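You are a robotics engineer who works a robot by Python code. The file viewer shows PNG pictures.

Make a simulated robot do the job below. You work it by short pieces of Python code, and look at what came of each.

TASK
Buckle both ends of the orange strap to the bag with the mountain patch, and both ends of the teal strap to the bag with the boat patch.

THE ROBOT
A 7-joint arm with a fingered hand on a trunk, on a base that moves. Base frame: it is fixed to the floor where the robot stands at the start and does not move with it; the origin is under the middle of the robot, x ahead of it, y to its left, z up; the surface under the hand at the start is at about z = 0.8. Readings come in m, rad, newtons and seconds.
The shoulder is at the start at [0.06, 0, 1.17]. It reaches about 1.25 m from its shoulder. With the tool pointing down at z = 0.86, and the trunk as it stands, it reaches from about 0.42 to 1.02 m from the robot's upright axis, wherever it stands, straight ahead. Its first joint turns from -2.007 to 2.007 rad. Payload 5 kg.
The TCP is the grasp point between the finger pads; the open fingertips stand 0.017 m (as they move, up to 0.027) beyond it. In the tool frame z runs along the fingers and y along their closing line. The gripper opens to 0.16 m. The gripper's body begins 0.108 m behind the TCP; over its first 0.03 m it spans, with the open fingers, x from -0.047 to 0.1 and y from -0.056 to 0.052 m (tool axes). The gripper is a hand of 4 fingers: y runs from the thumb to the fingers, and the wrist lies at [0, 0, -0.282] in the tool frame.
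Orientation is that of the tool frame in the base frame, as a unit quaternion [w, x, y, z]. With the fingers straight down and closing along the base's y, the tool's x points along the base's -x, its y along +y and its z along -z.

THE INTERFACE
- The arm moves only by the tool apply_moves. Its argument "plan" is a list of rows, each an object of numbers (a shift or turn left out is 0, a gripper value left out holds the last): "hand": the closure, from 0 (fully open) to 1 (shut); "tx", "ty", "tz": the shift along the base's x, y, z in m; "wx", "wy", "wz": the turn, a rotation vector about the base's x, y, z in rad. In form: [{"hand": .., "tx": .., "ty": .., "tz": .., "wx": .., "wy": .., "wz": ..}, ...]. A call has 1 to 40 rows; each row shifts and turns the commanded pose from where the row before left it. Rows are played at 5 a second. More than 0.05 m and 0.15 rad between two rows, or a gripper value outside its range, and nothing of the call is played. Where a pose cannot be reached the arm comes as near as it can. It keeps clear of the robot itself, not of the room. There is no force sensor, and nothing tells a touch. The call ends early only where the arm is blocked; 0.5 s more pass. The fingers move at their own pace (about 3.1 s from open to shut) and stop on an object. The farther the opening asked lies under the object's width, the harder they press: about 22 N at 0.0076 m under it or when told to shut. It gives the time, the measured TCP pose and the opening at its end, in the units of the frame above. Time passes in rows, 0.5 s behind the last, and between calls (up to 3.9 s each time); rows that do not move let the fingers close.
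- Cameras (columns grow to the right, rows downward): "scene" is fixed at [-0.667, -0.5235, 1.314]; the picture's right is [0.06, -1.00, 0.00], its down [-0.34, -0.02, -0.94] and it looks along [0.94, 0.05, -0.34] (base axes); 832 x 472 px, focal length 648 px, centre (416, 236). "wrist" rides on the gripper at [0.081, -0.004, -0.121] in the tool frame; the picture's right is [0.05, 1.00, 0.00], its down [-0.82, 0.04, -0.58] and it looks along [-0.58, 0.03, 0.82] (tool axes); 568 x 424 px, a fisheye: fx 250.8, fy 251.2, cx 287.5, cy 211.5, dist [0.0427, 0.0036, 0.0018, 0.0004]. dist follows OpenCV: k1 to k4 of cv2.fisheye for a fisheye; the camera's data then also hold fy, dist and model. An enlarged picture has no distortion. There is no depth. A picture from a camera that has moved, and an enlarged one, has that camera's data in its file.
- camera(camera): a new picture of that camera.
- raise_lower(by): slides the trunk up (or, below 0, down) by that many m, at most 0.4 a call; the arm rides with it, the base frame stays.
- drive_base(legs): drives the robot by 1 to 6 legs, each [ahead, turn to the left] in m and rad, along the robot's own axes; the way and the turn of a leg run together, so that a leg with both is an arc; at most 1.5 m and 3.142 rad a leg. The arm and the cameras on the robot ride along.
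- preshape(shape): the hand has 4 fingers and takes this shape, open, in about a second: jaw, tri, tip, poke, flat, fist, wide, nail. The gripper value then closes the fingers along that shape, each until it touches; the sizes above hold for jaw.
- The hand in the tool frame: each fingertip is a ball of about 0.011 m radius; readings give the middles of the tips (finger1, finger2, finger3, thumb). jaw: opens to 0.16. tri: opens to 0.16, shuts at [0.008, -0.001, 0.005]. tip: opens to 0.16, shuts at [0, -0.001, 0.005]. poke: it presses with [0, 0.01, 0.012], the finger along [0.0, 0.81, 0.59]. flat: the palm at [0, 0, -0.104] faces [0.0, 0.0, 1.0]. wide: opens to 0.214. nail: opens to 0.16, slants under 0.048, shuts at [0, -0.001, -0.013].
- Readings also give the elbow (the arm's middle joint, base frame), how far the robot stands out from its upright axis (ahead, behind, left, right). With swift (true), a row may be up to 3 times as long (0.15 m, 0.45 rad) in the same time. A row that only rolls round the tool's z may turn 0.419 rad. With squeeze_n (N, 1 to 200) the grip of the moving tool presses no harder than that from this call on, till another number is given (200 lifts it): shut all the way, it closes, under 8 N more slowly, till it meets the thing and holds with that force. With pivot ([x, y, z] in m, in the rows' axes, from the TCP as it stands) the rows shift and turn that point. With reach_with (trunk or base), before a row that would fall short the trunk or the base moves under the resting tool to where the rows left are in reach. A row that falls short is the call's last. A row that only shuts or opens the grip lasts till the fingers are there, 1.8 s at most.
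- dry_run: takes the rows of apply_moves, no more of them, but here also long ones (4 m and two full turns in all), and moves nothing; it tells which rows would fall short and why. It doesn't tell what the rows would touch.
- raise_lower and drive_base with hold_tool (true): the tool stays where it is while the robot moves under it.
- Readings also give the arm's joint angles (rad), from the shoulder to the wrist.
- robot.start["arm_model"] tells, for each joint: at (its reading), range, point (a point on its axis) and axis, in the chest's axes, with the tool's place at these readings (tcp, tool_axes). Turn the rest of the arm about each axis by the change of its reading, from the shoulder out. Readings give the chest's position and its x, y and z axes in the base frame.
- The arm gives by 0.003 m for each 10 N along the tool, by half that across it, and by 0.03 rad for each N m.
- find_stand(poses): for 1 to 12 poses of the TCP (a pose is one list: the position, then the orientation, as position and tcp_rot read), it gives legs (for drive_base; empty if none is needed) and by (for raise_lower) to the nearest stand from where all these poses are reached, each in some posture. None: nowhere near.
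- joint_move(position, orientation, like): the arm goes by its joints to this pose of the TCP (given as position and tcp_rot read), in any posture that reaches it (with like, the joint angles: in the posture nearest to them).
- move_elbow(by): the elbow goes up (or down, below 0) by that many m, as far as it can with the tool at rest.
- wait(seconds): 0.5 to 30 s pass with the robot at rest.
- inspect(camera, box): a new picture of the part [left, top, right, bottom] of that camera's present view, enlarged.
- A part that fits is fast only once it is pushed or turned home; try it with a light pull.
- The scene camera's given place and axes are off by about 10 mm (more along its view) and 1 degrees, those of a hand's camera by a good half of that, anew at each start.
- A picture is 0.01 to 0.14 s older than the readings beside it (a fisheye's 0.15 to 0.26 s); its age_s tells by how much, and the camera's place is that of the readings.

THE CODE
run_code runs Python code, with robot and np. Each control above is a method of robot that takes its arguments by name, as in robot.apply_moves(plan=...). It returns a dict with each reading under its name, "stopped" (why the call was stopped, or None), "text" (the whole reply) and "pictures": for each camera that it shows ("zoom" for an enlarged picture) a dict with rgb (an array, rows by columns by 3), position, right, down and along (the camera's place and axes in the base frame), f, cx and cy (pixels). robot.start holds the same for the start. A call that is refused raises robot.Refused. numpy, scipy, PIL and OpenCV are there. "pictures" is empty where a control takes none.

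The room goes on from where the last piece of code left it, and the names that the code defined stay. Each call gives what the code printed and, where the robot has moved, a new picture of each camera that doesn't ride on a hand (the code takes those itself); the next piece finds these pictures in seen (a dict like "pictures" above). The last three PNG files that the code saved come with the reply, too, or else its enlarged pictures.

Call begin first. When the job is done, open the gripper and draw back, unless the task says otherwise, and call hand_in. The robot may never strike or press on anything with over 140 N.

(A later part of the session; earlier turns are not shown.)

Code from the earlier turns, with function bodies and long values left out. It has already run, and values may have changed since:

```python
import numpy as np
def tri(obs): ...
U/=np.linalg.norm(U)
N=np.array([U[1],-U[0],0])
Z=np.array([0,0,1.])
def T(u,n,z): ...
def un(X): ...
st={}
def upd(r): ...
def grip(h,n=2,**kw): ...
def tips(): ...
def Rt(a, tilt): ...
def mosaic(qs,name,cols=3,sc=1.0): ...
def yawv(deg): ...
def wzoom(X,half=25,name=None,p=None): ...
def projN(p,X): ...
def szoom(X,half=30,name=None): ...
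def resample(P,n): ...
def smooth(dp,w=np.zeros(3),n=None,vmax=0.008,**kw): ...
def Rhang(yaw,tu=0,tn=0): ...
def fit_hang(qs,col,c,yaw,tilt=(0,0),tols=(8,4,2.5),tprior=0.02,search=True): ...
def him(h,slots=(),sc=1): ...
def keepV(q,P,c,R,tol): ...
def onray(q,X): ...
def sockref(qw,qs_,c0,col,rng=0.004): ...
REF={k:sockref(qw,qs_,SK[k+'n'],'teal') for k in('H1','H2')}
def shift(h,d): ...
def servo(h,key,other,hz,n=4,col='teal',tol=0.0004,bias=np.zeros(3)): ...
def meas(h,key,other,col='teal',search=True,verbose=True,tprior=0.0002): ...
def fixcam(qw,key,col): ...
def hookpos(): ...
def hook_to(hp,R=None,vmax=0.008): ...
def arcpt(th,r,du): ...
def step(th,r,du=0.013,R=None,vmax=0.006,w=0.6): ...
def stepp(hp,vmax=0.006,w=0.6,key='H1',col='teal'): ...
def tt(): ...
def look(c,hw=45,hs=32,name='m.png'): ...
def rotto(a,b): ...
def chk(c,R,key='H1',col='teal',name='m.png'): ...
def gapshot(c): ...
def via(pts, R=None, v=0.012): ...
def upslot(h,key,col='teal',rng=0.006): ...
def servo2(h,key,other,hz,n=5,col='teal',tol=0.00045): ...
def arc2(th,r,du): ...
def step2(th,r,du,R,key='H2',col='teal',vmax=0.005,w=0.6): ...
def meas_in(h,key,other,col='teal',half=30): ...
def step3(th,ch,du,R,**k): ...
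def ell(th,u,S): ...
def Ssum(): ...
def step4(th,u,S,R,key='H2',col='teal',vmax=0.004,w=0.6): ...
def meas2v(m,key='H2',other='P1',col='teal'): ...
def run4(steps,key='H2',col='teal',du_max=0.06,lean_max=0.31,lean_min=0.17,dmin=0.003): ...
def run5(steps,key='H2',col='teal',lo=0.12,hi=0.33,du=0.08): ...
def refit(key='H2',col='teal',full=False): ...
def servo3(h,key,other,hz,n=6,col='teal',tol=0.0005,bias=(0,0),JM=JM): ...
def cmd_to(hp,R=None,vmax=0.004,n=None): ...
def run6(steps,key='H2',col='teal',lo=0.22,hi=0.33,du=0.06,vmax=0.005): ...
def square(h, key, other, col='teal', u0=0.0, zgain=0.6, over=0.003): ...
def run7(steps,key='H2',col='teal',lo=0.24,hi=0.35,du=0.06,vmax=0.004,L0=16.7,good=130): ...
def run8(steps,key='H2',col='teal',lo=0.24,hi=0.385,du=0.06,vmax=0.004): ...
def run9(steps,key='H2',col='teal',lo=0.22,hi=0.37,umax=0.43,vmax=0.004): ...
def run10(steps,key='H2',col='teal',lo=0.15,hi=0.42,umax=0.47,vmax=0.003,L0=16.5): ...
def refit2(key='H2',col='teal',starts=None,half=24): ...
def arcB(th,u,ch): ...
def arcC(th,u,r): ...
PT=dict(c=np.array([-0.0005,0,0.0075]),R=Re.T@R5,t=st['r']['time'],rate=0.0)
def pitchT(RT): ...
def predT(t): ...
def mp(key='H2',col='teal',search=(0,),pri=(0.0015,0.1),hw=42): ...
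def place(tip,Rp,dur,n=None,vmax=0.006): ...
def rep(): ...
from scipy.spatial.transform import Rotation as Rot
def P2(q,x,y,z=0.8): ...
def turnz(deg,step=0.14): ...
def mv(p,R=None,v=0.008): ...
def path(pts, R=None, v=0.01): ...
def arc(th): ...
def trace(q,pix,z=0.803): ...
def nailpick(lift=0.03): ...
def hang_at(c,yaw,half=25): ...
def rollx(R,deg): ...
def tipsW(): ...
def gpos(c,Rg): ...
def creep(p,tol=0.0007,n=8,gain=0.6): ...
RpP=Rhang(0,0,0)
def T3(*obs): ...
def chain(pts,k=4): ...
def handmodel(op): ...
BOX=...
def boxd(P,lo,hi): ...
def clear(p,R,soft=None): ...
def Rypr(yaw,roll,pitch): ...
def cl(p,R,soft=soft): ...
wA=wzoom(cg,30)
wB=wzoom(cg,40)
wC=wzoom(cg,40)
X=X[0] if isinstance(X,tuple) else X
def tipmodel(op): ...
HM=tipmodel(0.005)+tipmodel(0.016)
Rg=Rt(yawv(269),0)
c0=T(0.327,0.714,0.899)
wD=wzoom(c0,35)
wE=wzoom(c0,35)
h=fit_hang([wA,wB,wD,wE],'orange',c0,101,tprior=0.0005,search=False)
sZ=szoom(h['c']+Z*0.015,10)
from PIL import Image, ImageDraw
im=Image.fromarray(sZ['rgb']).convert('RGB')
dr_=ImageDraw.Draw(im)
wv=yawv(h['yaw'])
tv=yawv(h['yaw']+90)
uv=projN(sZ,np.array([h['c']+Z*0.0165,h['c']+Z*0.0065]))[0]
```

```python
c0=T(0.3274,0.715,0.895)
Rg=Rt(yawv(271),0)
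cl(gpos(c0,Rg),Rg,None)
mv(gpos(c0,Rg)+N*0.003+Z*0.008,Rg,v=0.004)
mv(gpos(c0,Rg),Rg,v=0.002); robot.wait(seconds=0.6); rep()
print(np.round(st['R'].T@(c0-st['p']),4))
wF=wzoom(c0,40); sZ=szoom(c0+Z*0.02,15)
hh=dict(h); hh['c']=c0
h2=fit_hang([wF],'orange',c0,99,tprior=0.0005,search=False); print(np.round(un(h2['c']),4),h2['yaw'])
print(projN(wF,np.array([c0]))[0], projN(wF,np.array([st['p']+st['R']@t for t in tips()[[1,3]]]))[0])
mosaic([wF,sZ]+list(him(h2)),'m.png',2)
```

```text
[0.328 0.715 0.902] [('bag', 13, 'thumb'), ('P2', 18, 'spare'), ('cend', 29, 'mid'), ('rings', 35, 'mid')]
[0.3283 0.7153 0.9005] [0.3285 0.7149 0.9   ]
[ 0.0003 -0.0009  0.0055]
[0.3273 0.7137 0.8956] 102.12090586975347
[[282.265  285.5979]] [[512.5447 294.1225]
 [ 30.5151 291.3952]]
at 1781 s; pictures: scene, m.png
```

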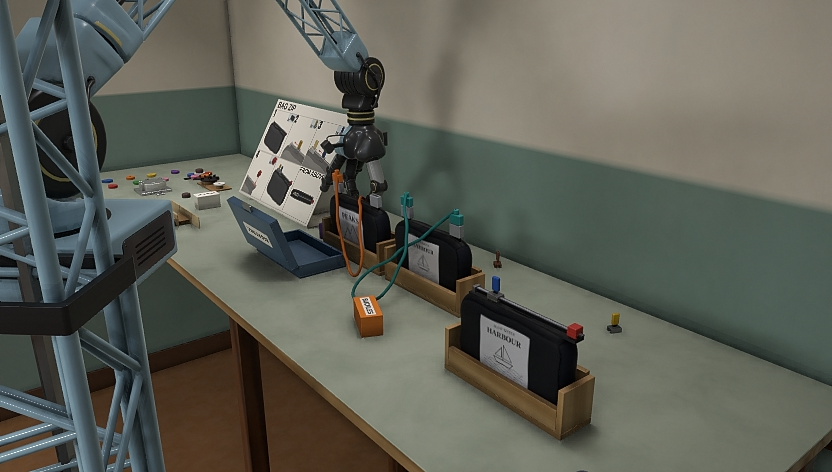

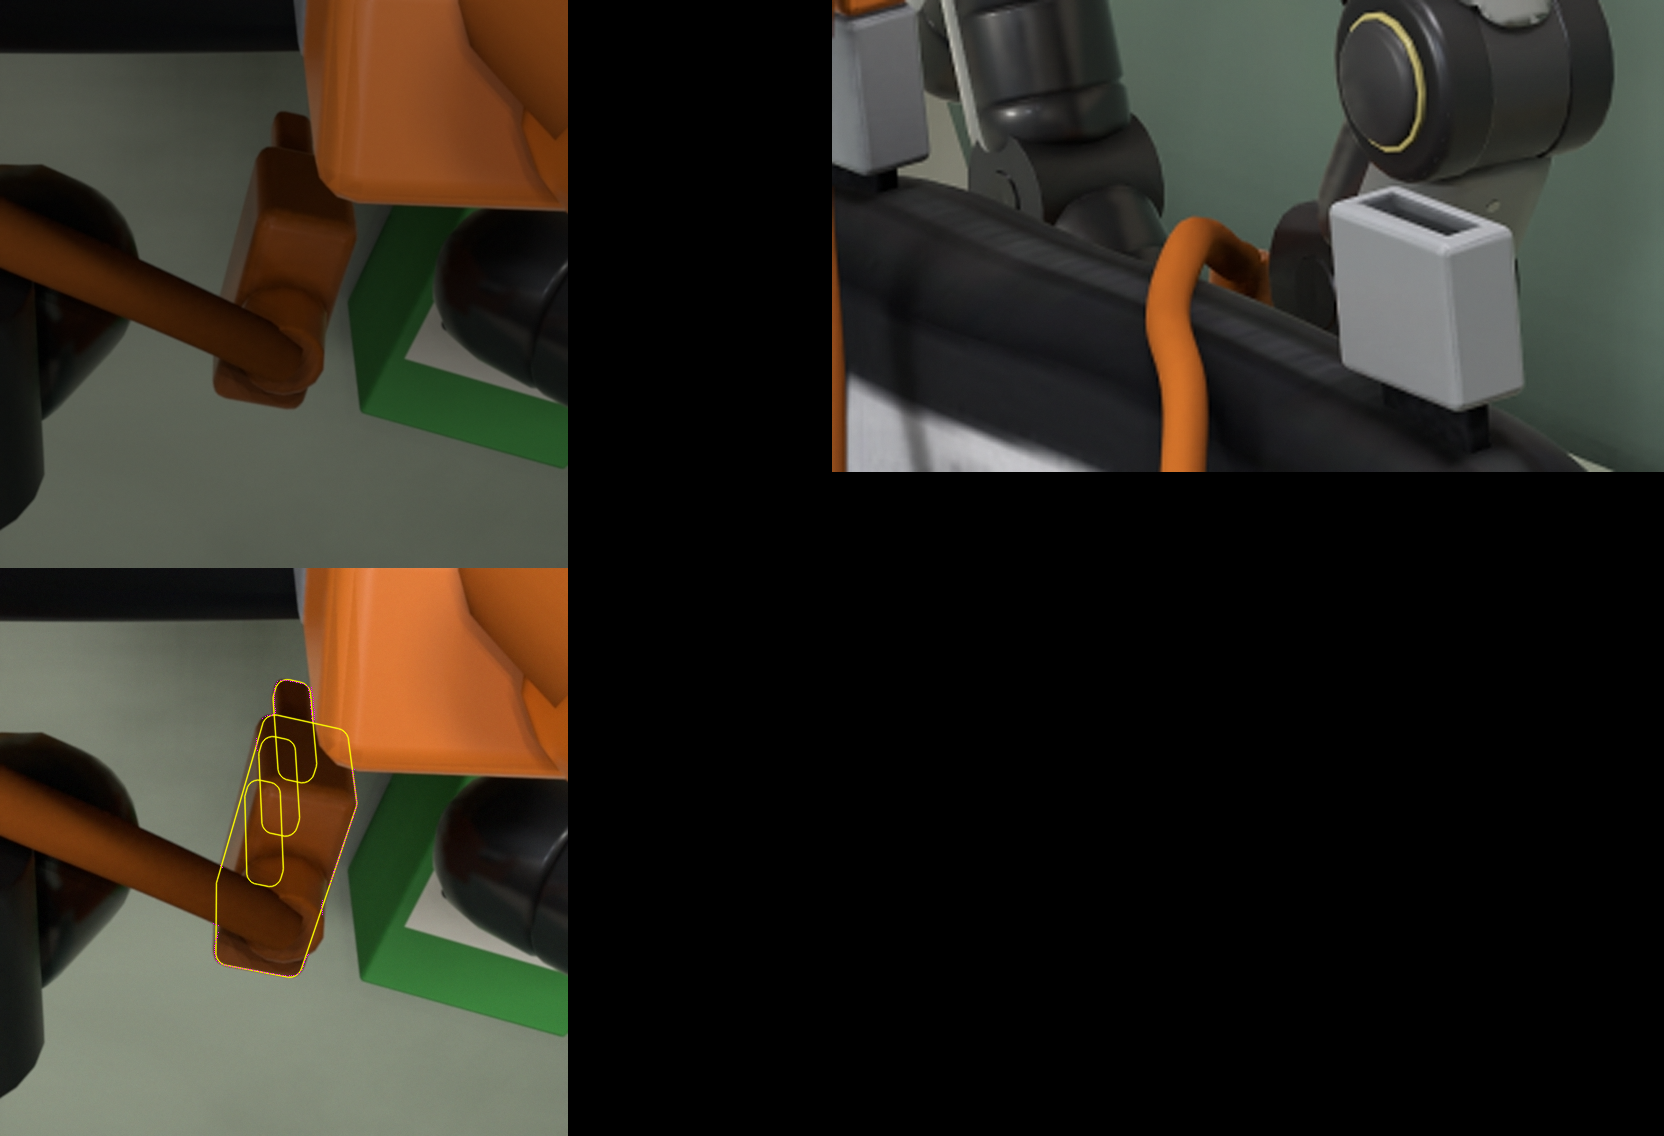

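```python
creep(T(0.3282,0.7143,0.9018),tol=0.0008,n=4)
for h_ in (0.82,0.86,0.89,0.92): grip(h_,2,squeeze_n=7)
grip(0.97,2,squeeze_n=7); rep(); print(st['r']['gripper_width'],np.round(tips()[[1,3]],4).tolist())
w0=wzoom(c0,40)
grip(1.0,3,squeeze_n=20); rep(); print(st['r']['gripper_width'],np.round(tips(),4).tolist())
w1=wzoom(c0,40)
mosaic([w0,w1],'m.png',2)
```

```text
[ 0.3 -0.4  0.5] 
[0.3279 0.7147 0.9013] [0.3282 0.7149 0.9008]
0.0097 [[-0.0003, 0.0141, 0.0059], [0.0006, -0.0177, 0.0026]]
[0.3279 0.7147 0.9014] [0.3282 0.7149 0.9009]
0.0092 [[0.0308, 0.0957, 0.0033], [0.0003, 0.0132, 0.0055], [-0.0303, 0.0952, 0.004], [-0.0001, -0.0161, 0.0031]]
at 1790 s; pictures: scene, m.png
```

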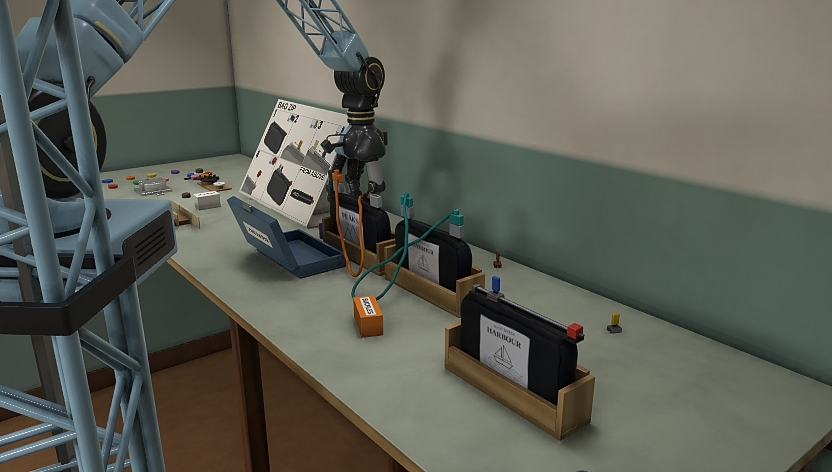

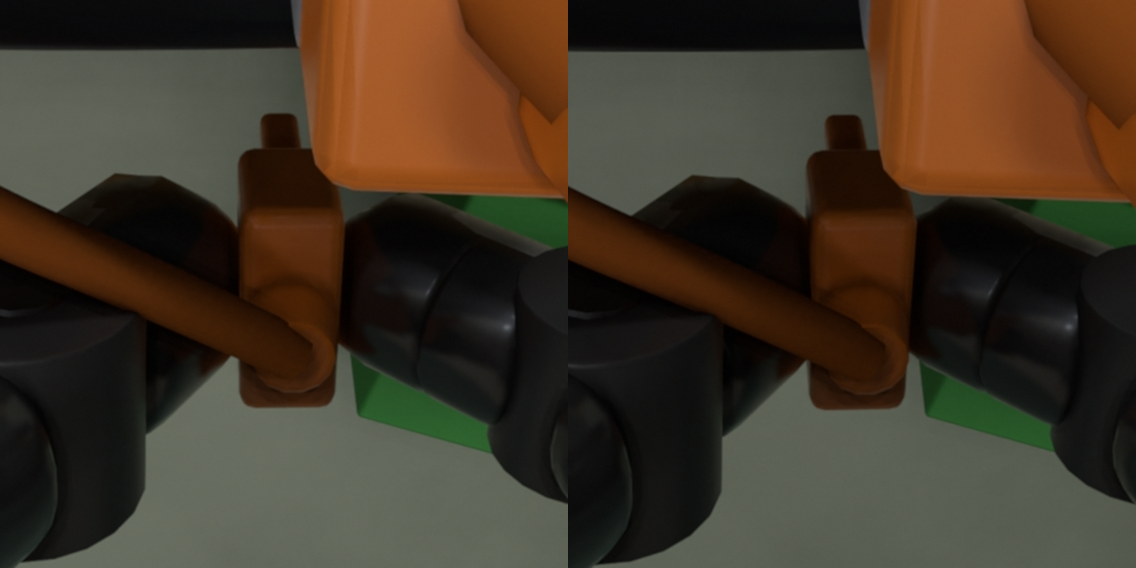

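```python
Rp_=Rhang(91.0)
PT.update(c=np.array([0.0003,-0.0012,0.0062]),R=st['R'].T@Rp_,t=st['r']['time'],rate=0.0)
R180=Rt(yawv(180),0)
path([st['p']+Z*0.05+N*0.003,T(0.30,0.715,1.0),T(0.26,0.705,1.035)],v=0.005); rep()
a=wzoom(st['p'],45)
mv(T(0.22,0.69,1.035),Rt(yawv(225),0),v=0.004)
mv(T(0.195,0.68,1.015),R180,v=0.004); robot.wait(seconds=0.6); rep()
print(st['r']['gripper_width'],np.round(st['r']['joint angles'],2))
r_=mp('P1','orange'); PT['rate']=0
b=szoom(T(0.22,0.6,0.92),65)
mosaic(list(r_['ims'])+[a,b],'m.png',2)
```

```text
[0.2621 0.7044 1.0364] [0.2613 0.7041 1.0363]
[0.1952 0.679  1.0142] [0.1962 0.6791 1.014 ]
0.0089 [ 0.72  0.54  0.15  1.78 -0.11  0.83 -2.83]
t 1808.5 tip [-0.3 23.2 24.3] lean n -2.6 u -1.9 yaw 3.5 | tool c [ 1.3 -1.1  4.5] pitch -2.1 rate -0.12
at 1810 s; pictures: scene, m.png
```

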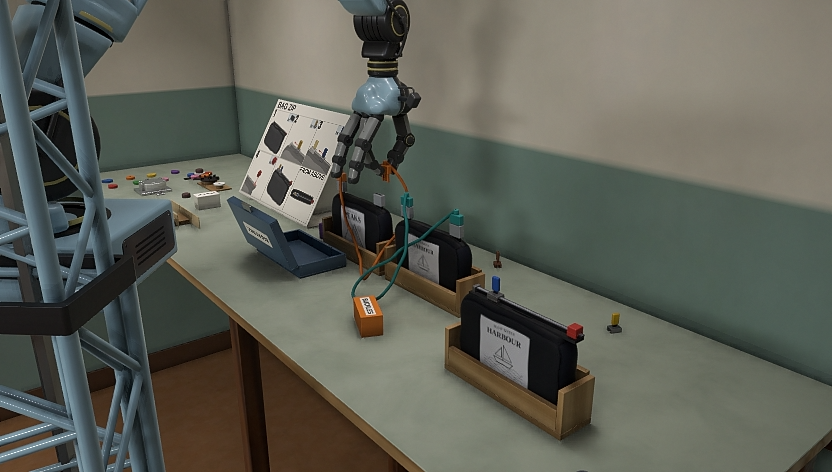

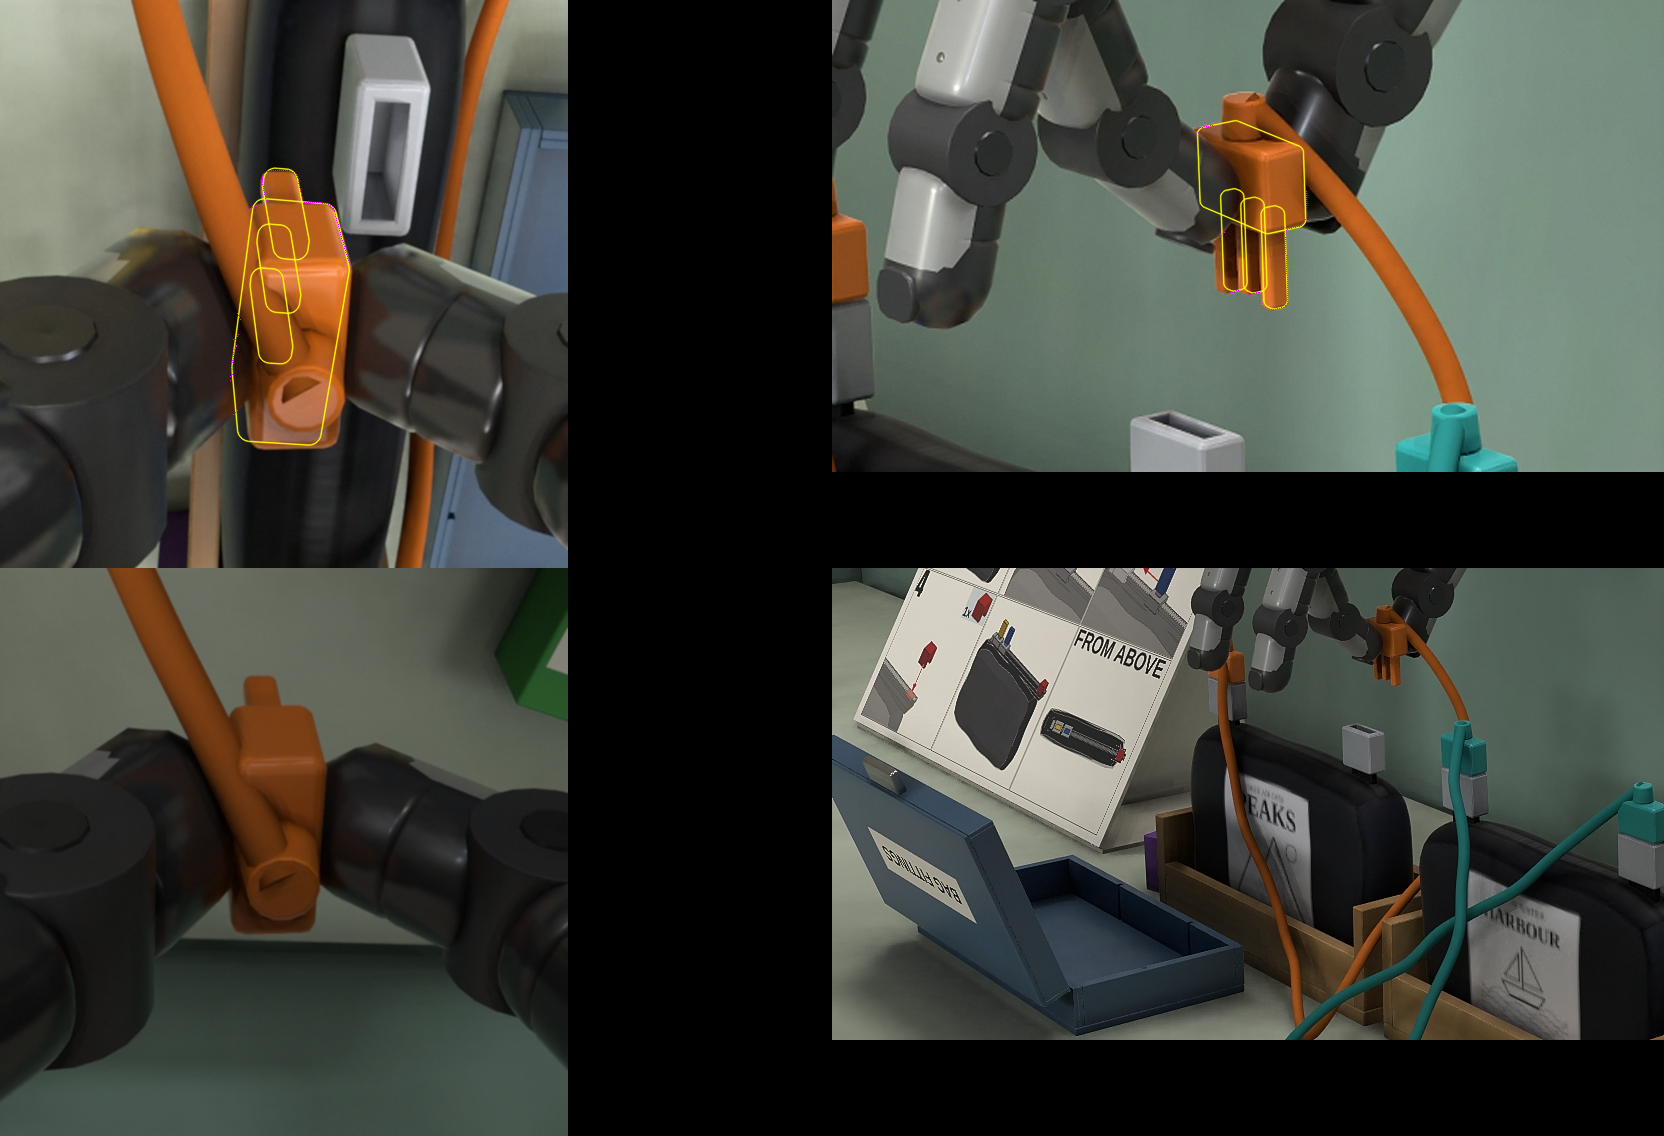

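```python
def zero_yaw():
    Rw=st['R']@PT['R']
    # turn about the plug's axis so that its width lies along the tool's x
    wd=PT['R'][:,1]; a=np.arctan2(wd[1],wd[0]) ; a=(a+np.pi/2)%np.pi-np.pi/2
    PT['R']=Rot.from_rotvec([0,0,-a]).as_matrix()@PT['R']; return np.degrees(a)
print(zero_yaw())
upd(robot.wait(seconds=2.0))
r_=mp('P1','orange',pri=(0.0015,0.02)); PT['rate']=0
print(np.round(PT['R'],3))
o=sockref(r_['qs'][0],r_['qs'][1],T(0.1944,0.656,0.9585),'orange'); print(np.round(un(o),4),np.round(un(REF['P1']),4))
mosaic(list(r_['ims']),'m.png',2)
```

```text
3.799412810074869
t 1811.6 tip [-0.2 22.7 24.3] lean n -3.0 u -1.6 yaw -0.6 | tool c [ 1.2 -0.3  4.5] pitch -1.9 rate 0.10
[[-0.033 -0.999 -0.002]
 [-0.055  0.004 -0.999]
 [ 0.998 -0.033 -0.055]]
[0.1927 0.6586 0.9596] [0.1949 0.658  0.9591]
at 1812 s; pictures: scene, m.png
```

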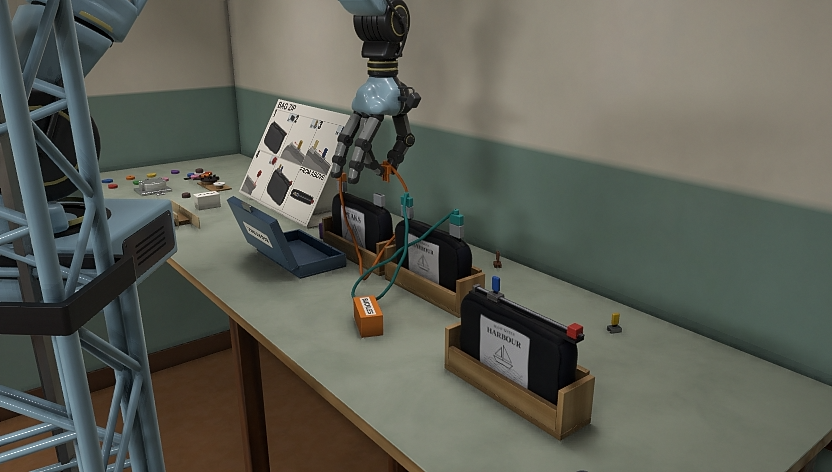

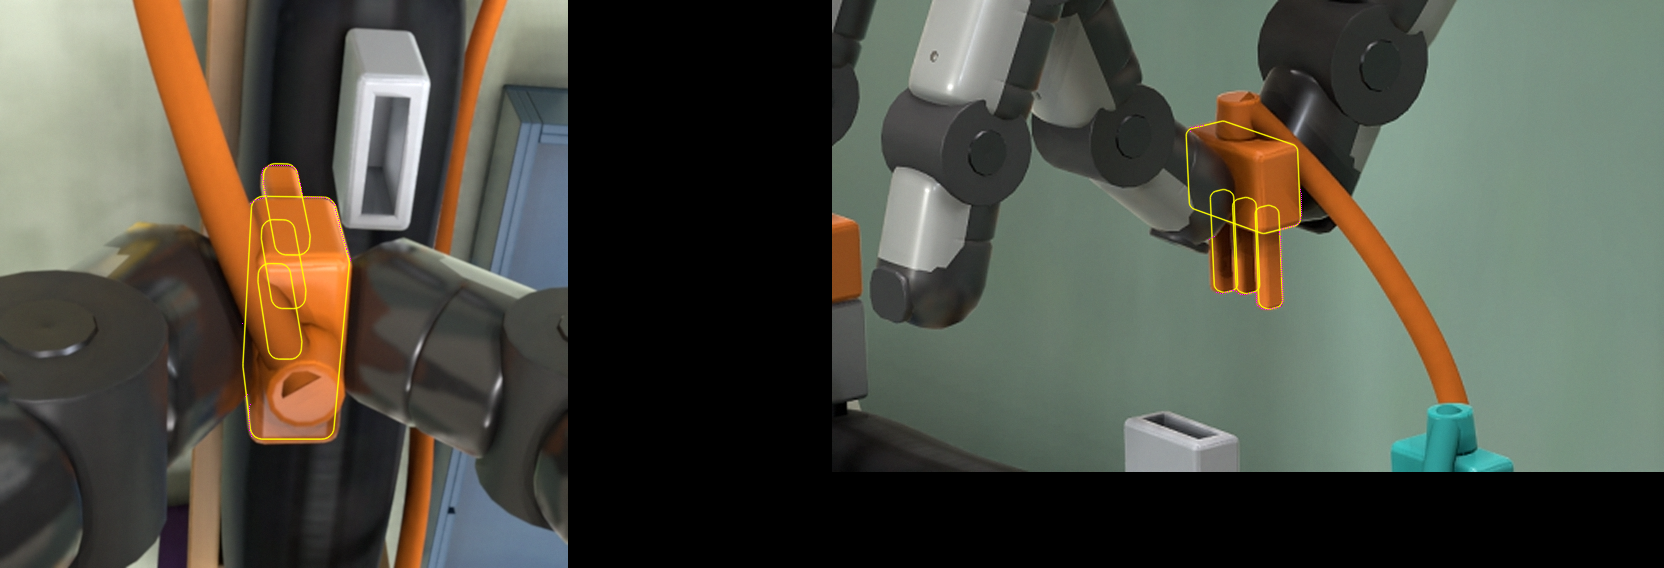

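```python
REF['P1']=np.array(o)
place(REF['P1']+np.array([0,0,0.012]),RpP,2.0,vmax=0.004)
place(REF['P1']+np.array([0,0,0.004]),RpP,1.0,vmax=0.003)
robot.wait(seconds=0.6)
r_=mp('P1','orange',pri=(0.0015,0.02)); PT['rate']=0
o=sockref(r_['qs'][0],r_['qs'][1],REF['P1'],'orange'); print(np.round(np.array(un(o))-np.array(un(REF['P1'])),4))
b=szoom(T(0.18,0.63,0.92),55)
mosaic(list(r_['ims'])+[b],'m.png',2)
```

```text
t 1815.1 tip [-1.  -0.3  3.6] lean n 1.2 u -0.3 yaw -2.2 | tool c [ 1.2 -0.5  4.9] pitch -1.9 rate 0.01
[ 0.0015  0.0038 -0.0004]
at 1816 s; pictures: scene, m.png
```

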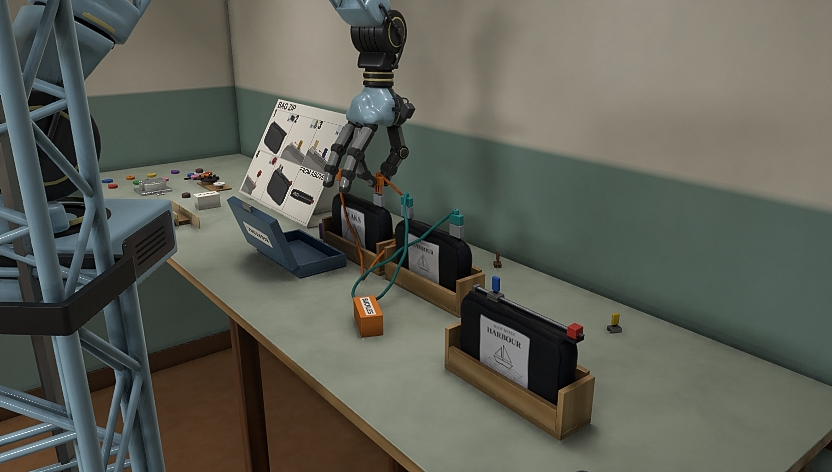

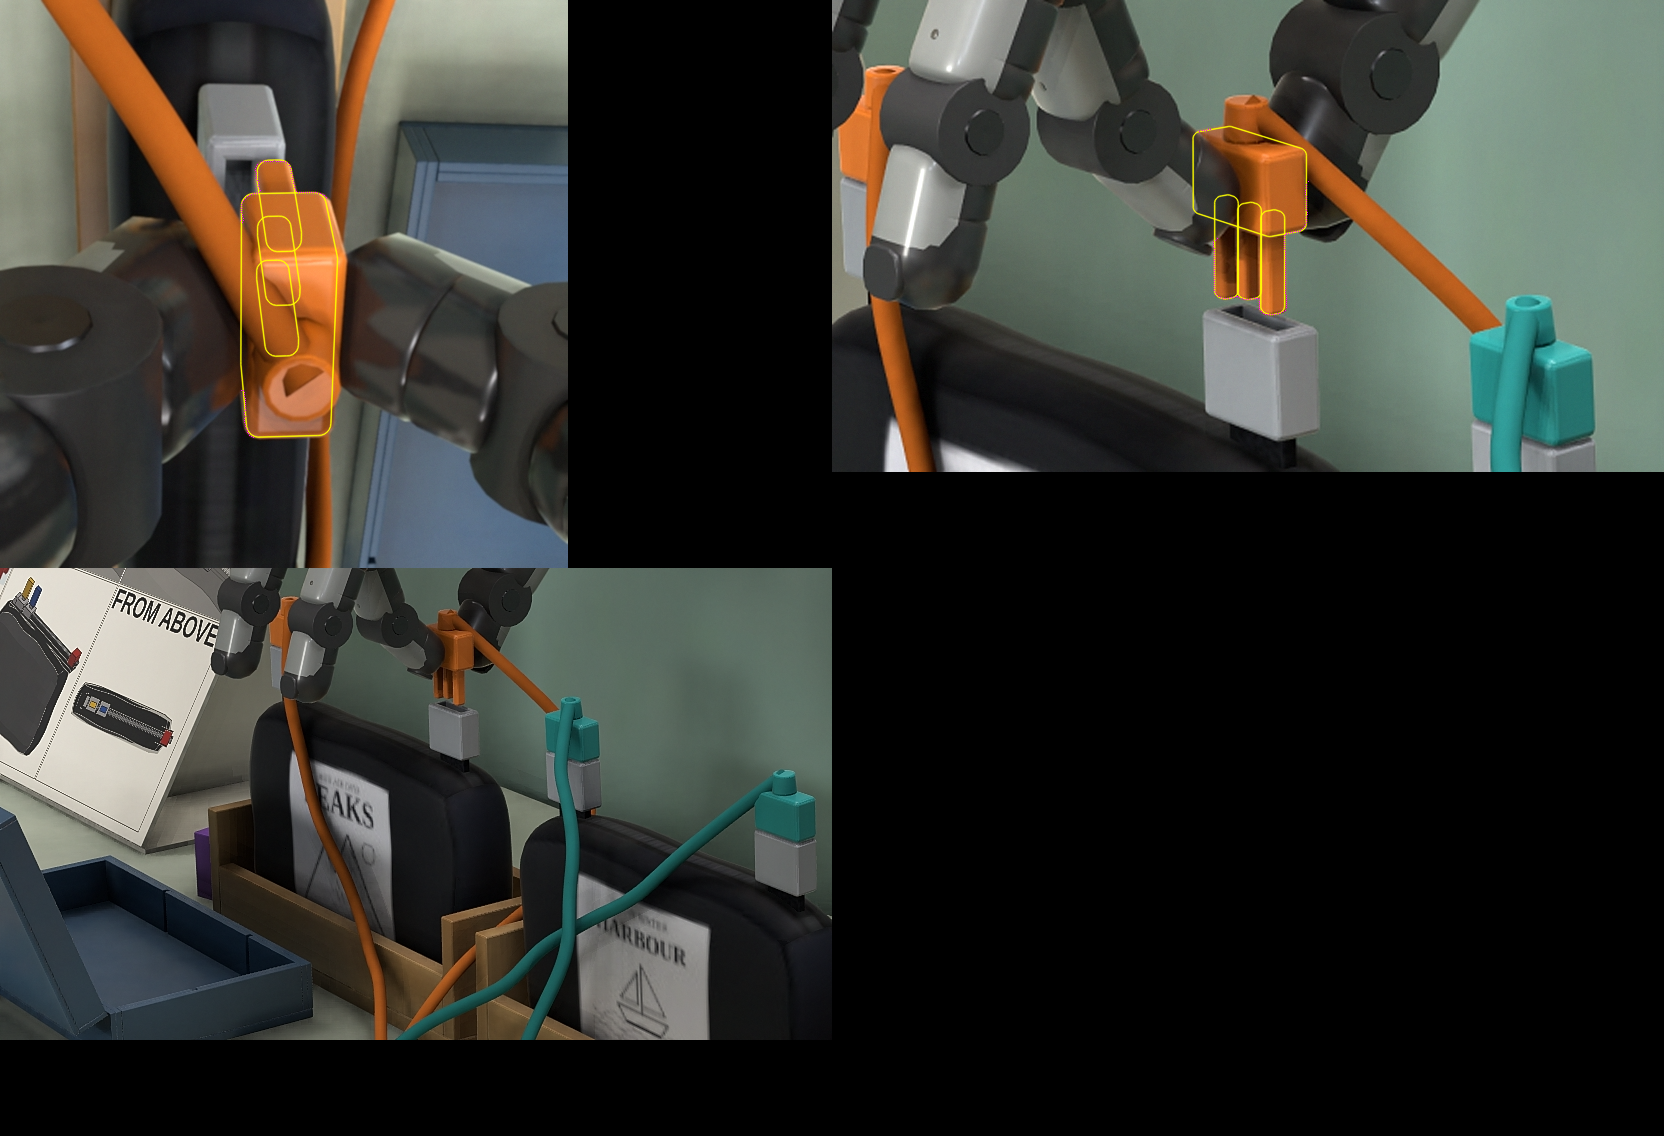

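```python
REF['P1']=np.array(o); zero_yaw()
RpP1=Rhang(0,np.radians(1.2),0)
place(REF['P1']+np.array([0,0,0.0028]),RpP1,1.0,vmax=0.002)
robot.wait(seconds=1.0)
r_=mp('P1','orange',pri=(0.0015,0.02)); PT['rate']=0
o=sockref(r_['qs'][0],r_['qs'][1],REF['P1'],'orange'); print(np.round(np.array(un(o))-np.array(un(REF['P1'])),4), np.round(un(o),4))
tipc=REF['P1']
mosaic(list(r_['ims'])+[wzoom(tipc-U*0.005,16),szoom(tipc,9)],'m.png',2)
```

```text
t 1817.1 tip [0.7 0.9 2.6] lean n -0.2 u 0.0 yaw 0.0 | tool c [ 1.7 -0.2  5. ] pitch -2.1 rate -0.17
[ 0.0014  0.0011 -0.0005] [0.1956 0.6635 0.9587]
at 1818 s; pictures: scene, m.png
```

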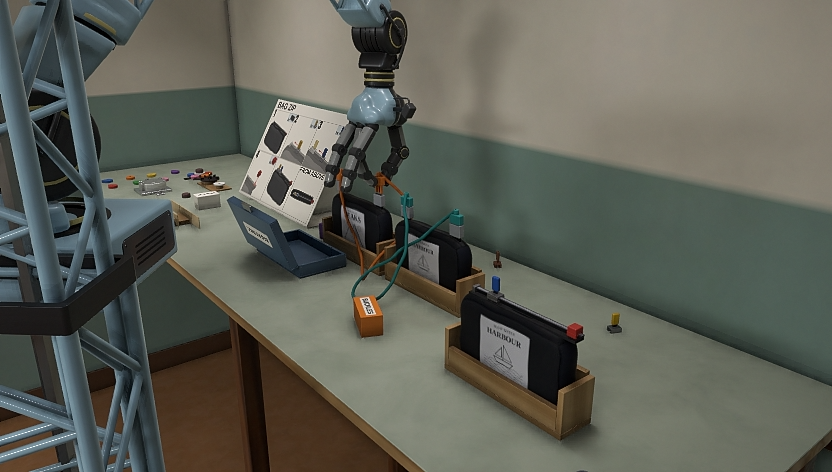

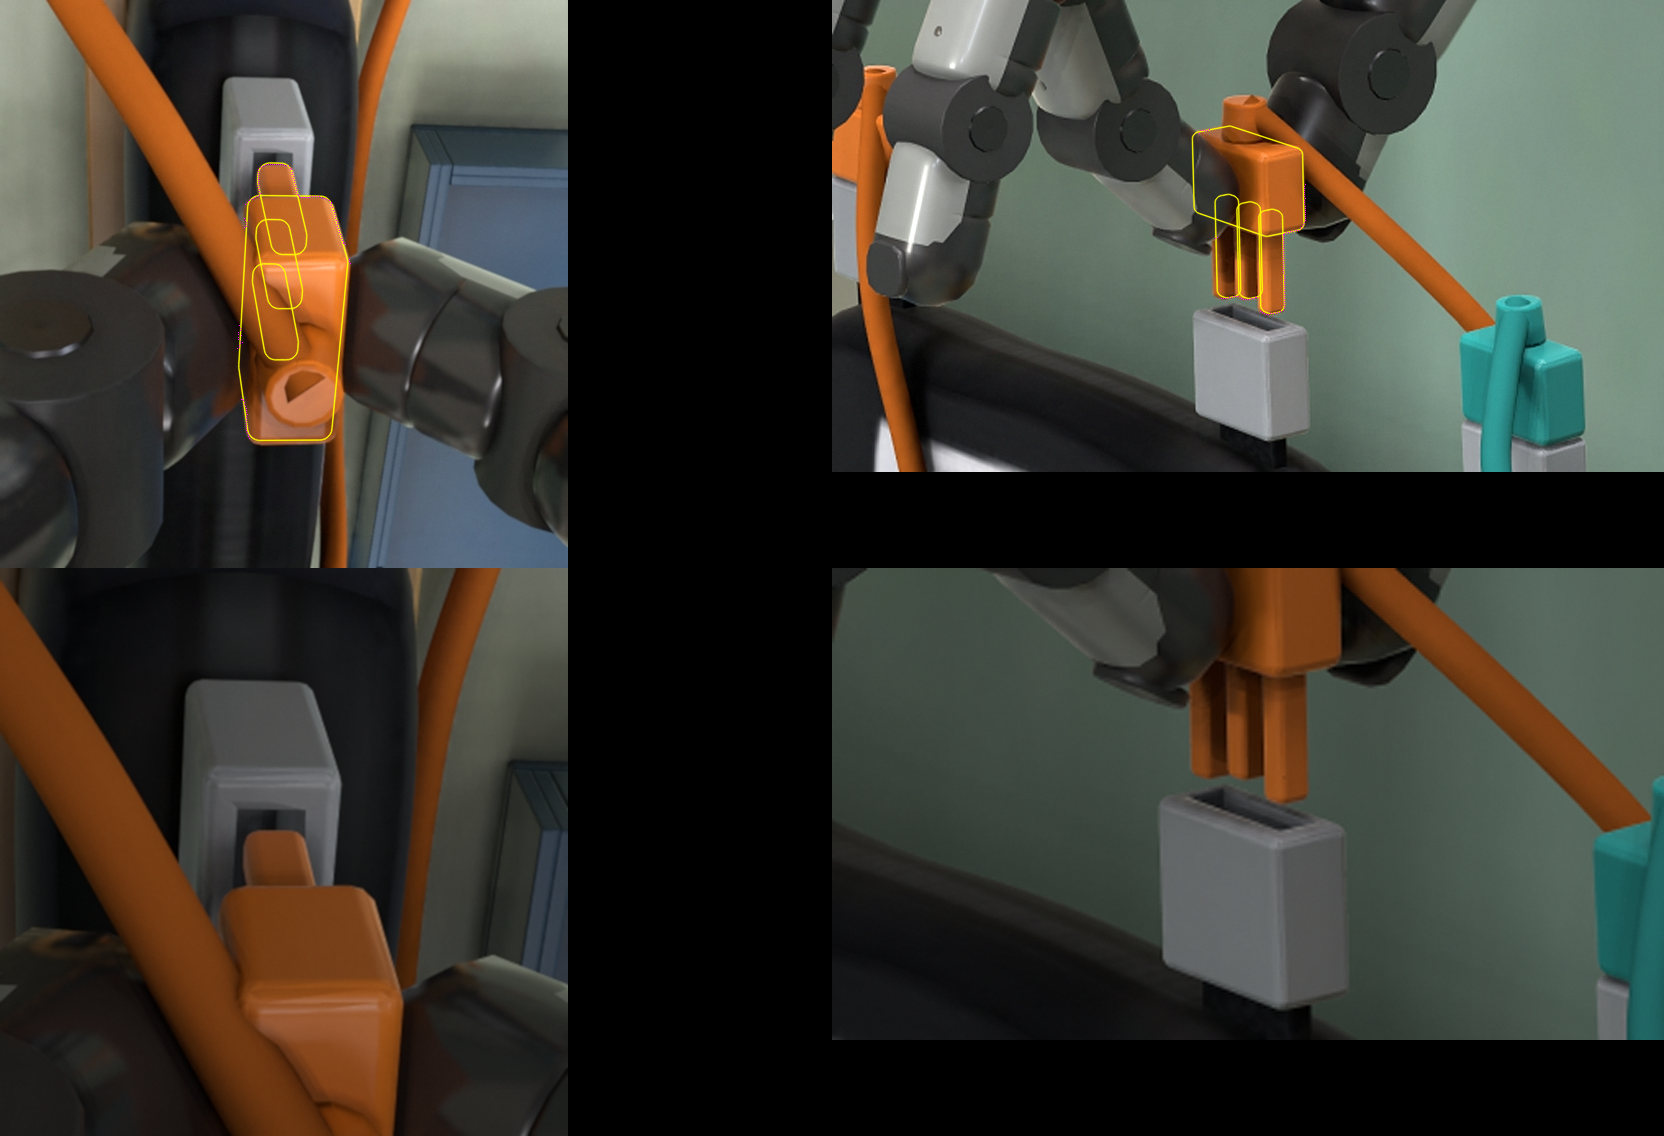

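```python
REF['P1']=np.array(o)
smooth(-Z*0.0024+U*0.0005+N*0.0002,n=3); robot.wait(seconds=0.6); rep()
mosaic([wzoom(tipc-U*0.005,16),szoom(tipc,9)],'m.png',2)
```

```text
[0.1951 0.6615 0.9912] [0.1966 0.6623 0.9908]
at 1820 s; pictures: scene, m.png
```

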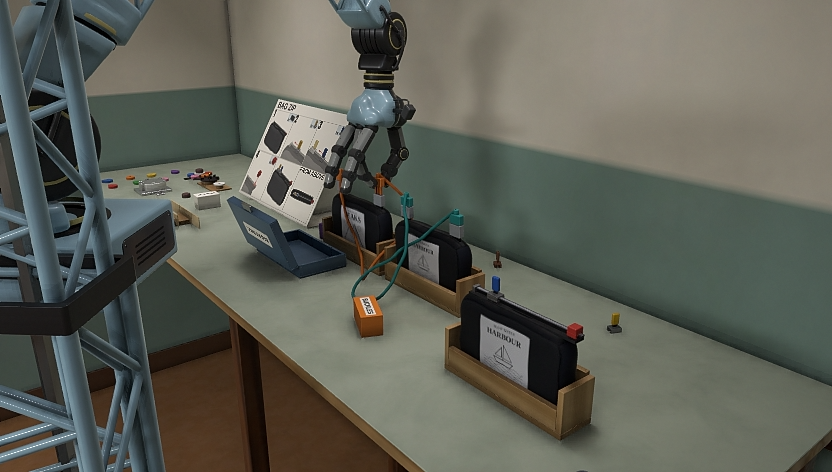

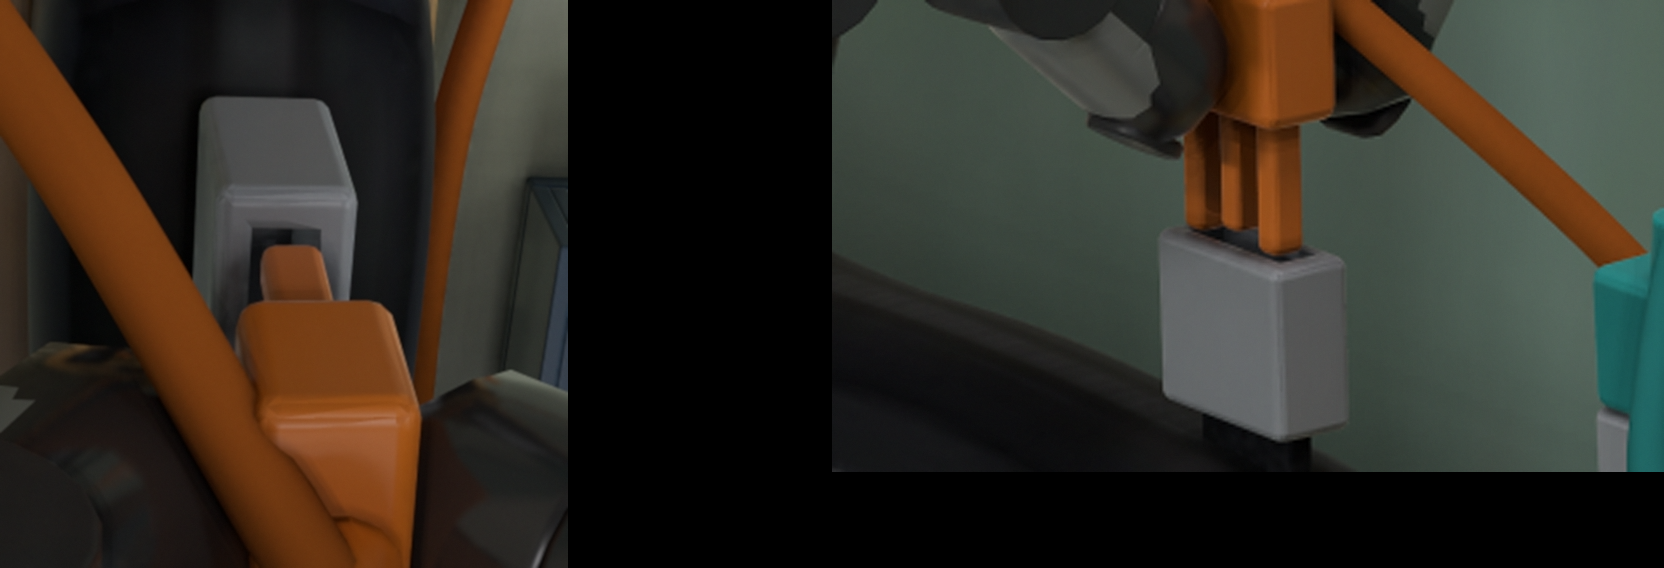

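```python
smooth(N*0.0007-U*0.0002-Z*0.0005,n=2); rep()
a=wzoom(tipc-U*0.005,16)
smooth(-Z*0.003,n=4); robot.wait(seconds=0.6); rep()
mosaic([a,wzoom(tipc-U*0.005,16),szoom(tipc,9)],'m.png',2)
```

```text
[0.1971 0.665  0.9909] [0.1977 0.6644 0.991 ]
[0.1972 0.6627 0.9879] [0.1975 0.6629 0.9872]
at 1823 s; pictures: scene, m.png
```

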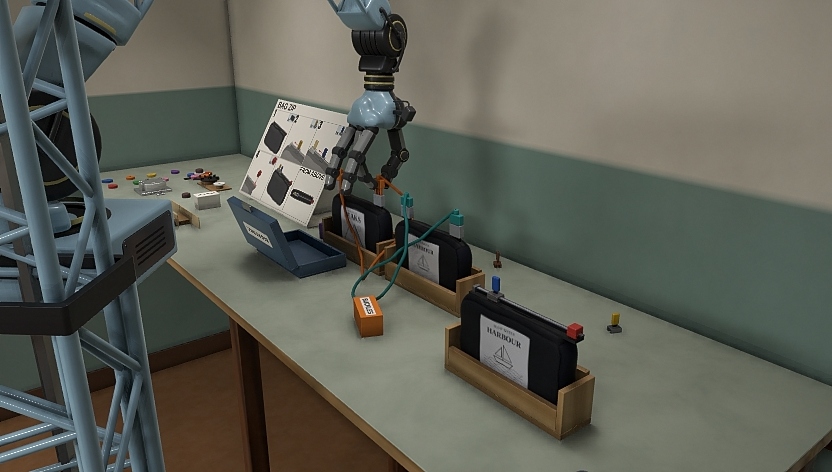

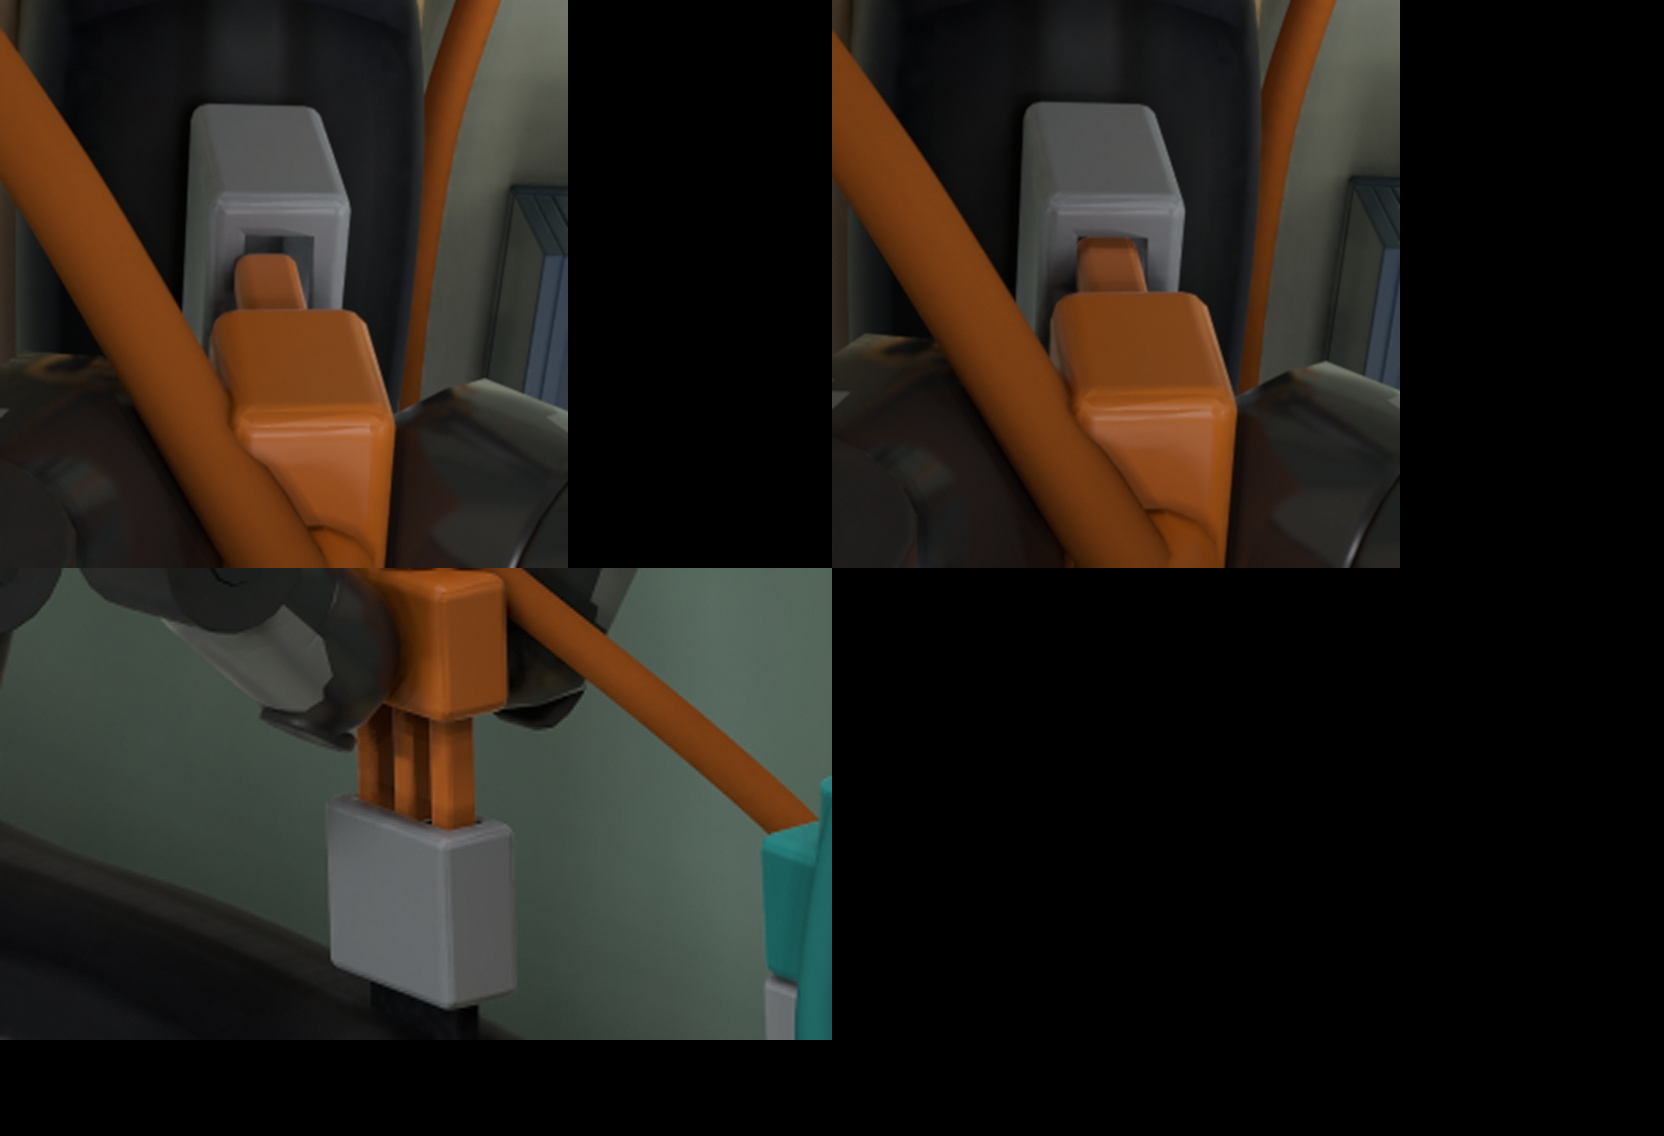

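```python
ax1=-Z*np.cos(np.radians(1.5))-N*np.sin(np.radians(1.5))
grip(1.0,1,squeeze_n=22)
ims=[]
for i in range(3):
    z0=st['p'][2]
    smooth(ax1*0.004,n=4); rep()
    ims.append(szoom(REF['P1']+Z*0.008,15))
    if i==0 and z0-st['p'][2]<0.002: print('blocked early'); break
ims.append(wzoom(REF['P1']+Z*0.008,36)); print(st['r']['gripper_width'])
mosaic(ims,'m.png',2)
```

```text
[0.1971 0.6642 0.9865] [0.1976 0.6643 0.9859]
blocked early
0.009
at 1825 s; pictures: scene, m.png
```

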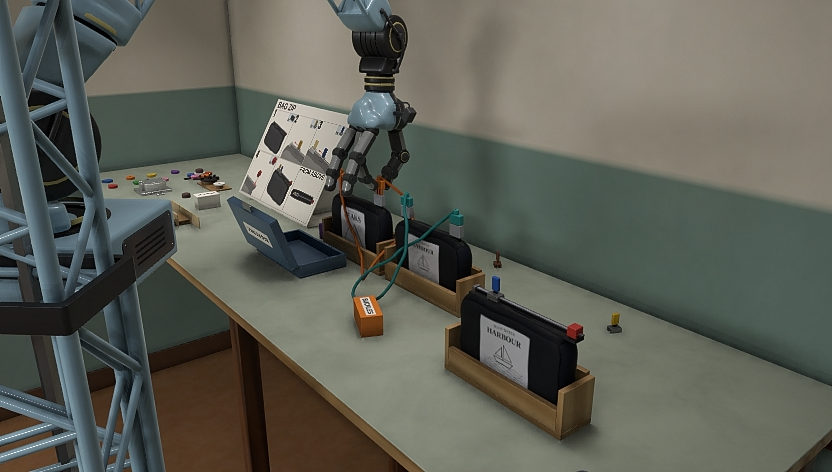

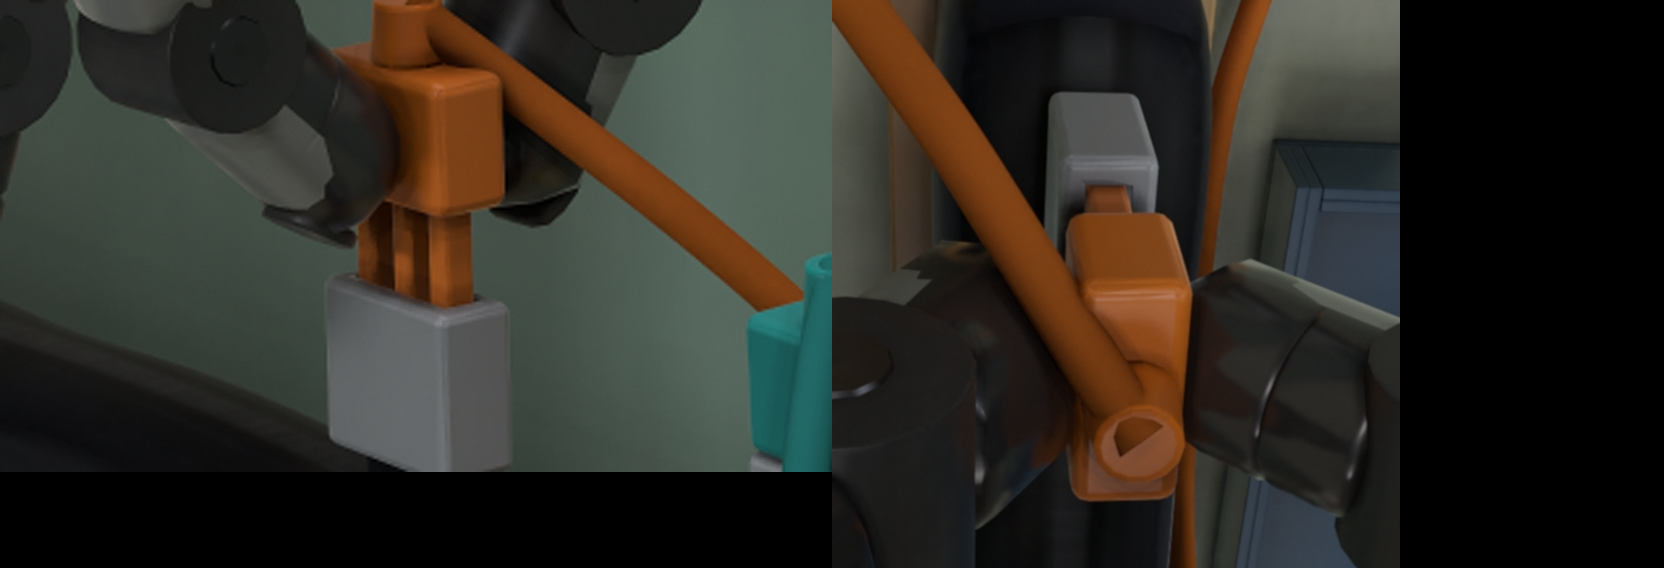

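```python
ims=[]
smooth(ax1*0.003-U*0.001-N*0.0005,n=4); rep()
ims.append(szoom(REF['P1']+Z*0.008,15))
z0=st['p'][2]
if z0<0.9850:
    smooth(ax1*0.004,n=4); rep()
    ims.append(szoom(REF['P1']+Z*0.008,15))
ims.append(wzoom(REF['P1']+Z*0.008,36)); print(st['r']['gripper_width'])
mosaic(ims,'m.png',2)
```

```text
[0.1957 0.6639 0.9844] [0.1966 0.6639 0.9839]
[0.1965 0.6635 0.9794] [0.1967 0.6635 0.9784]
0.0091
at 1828 s; pictures: scene, m.png
```

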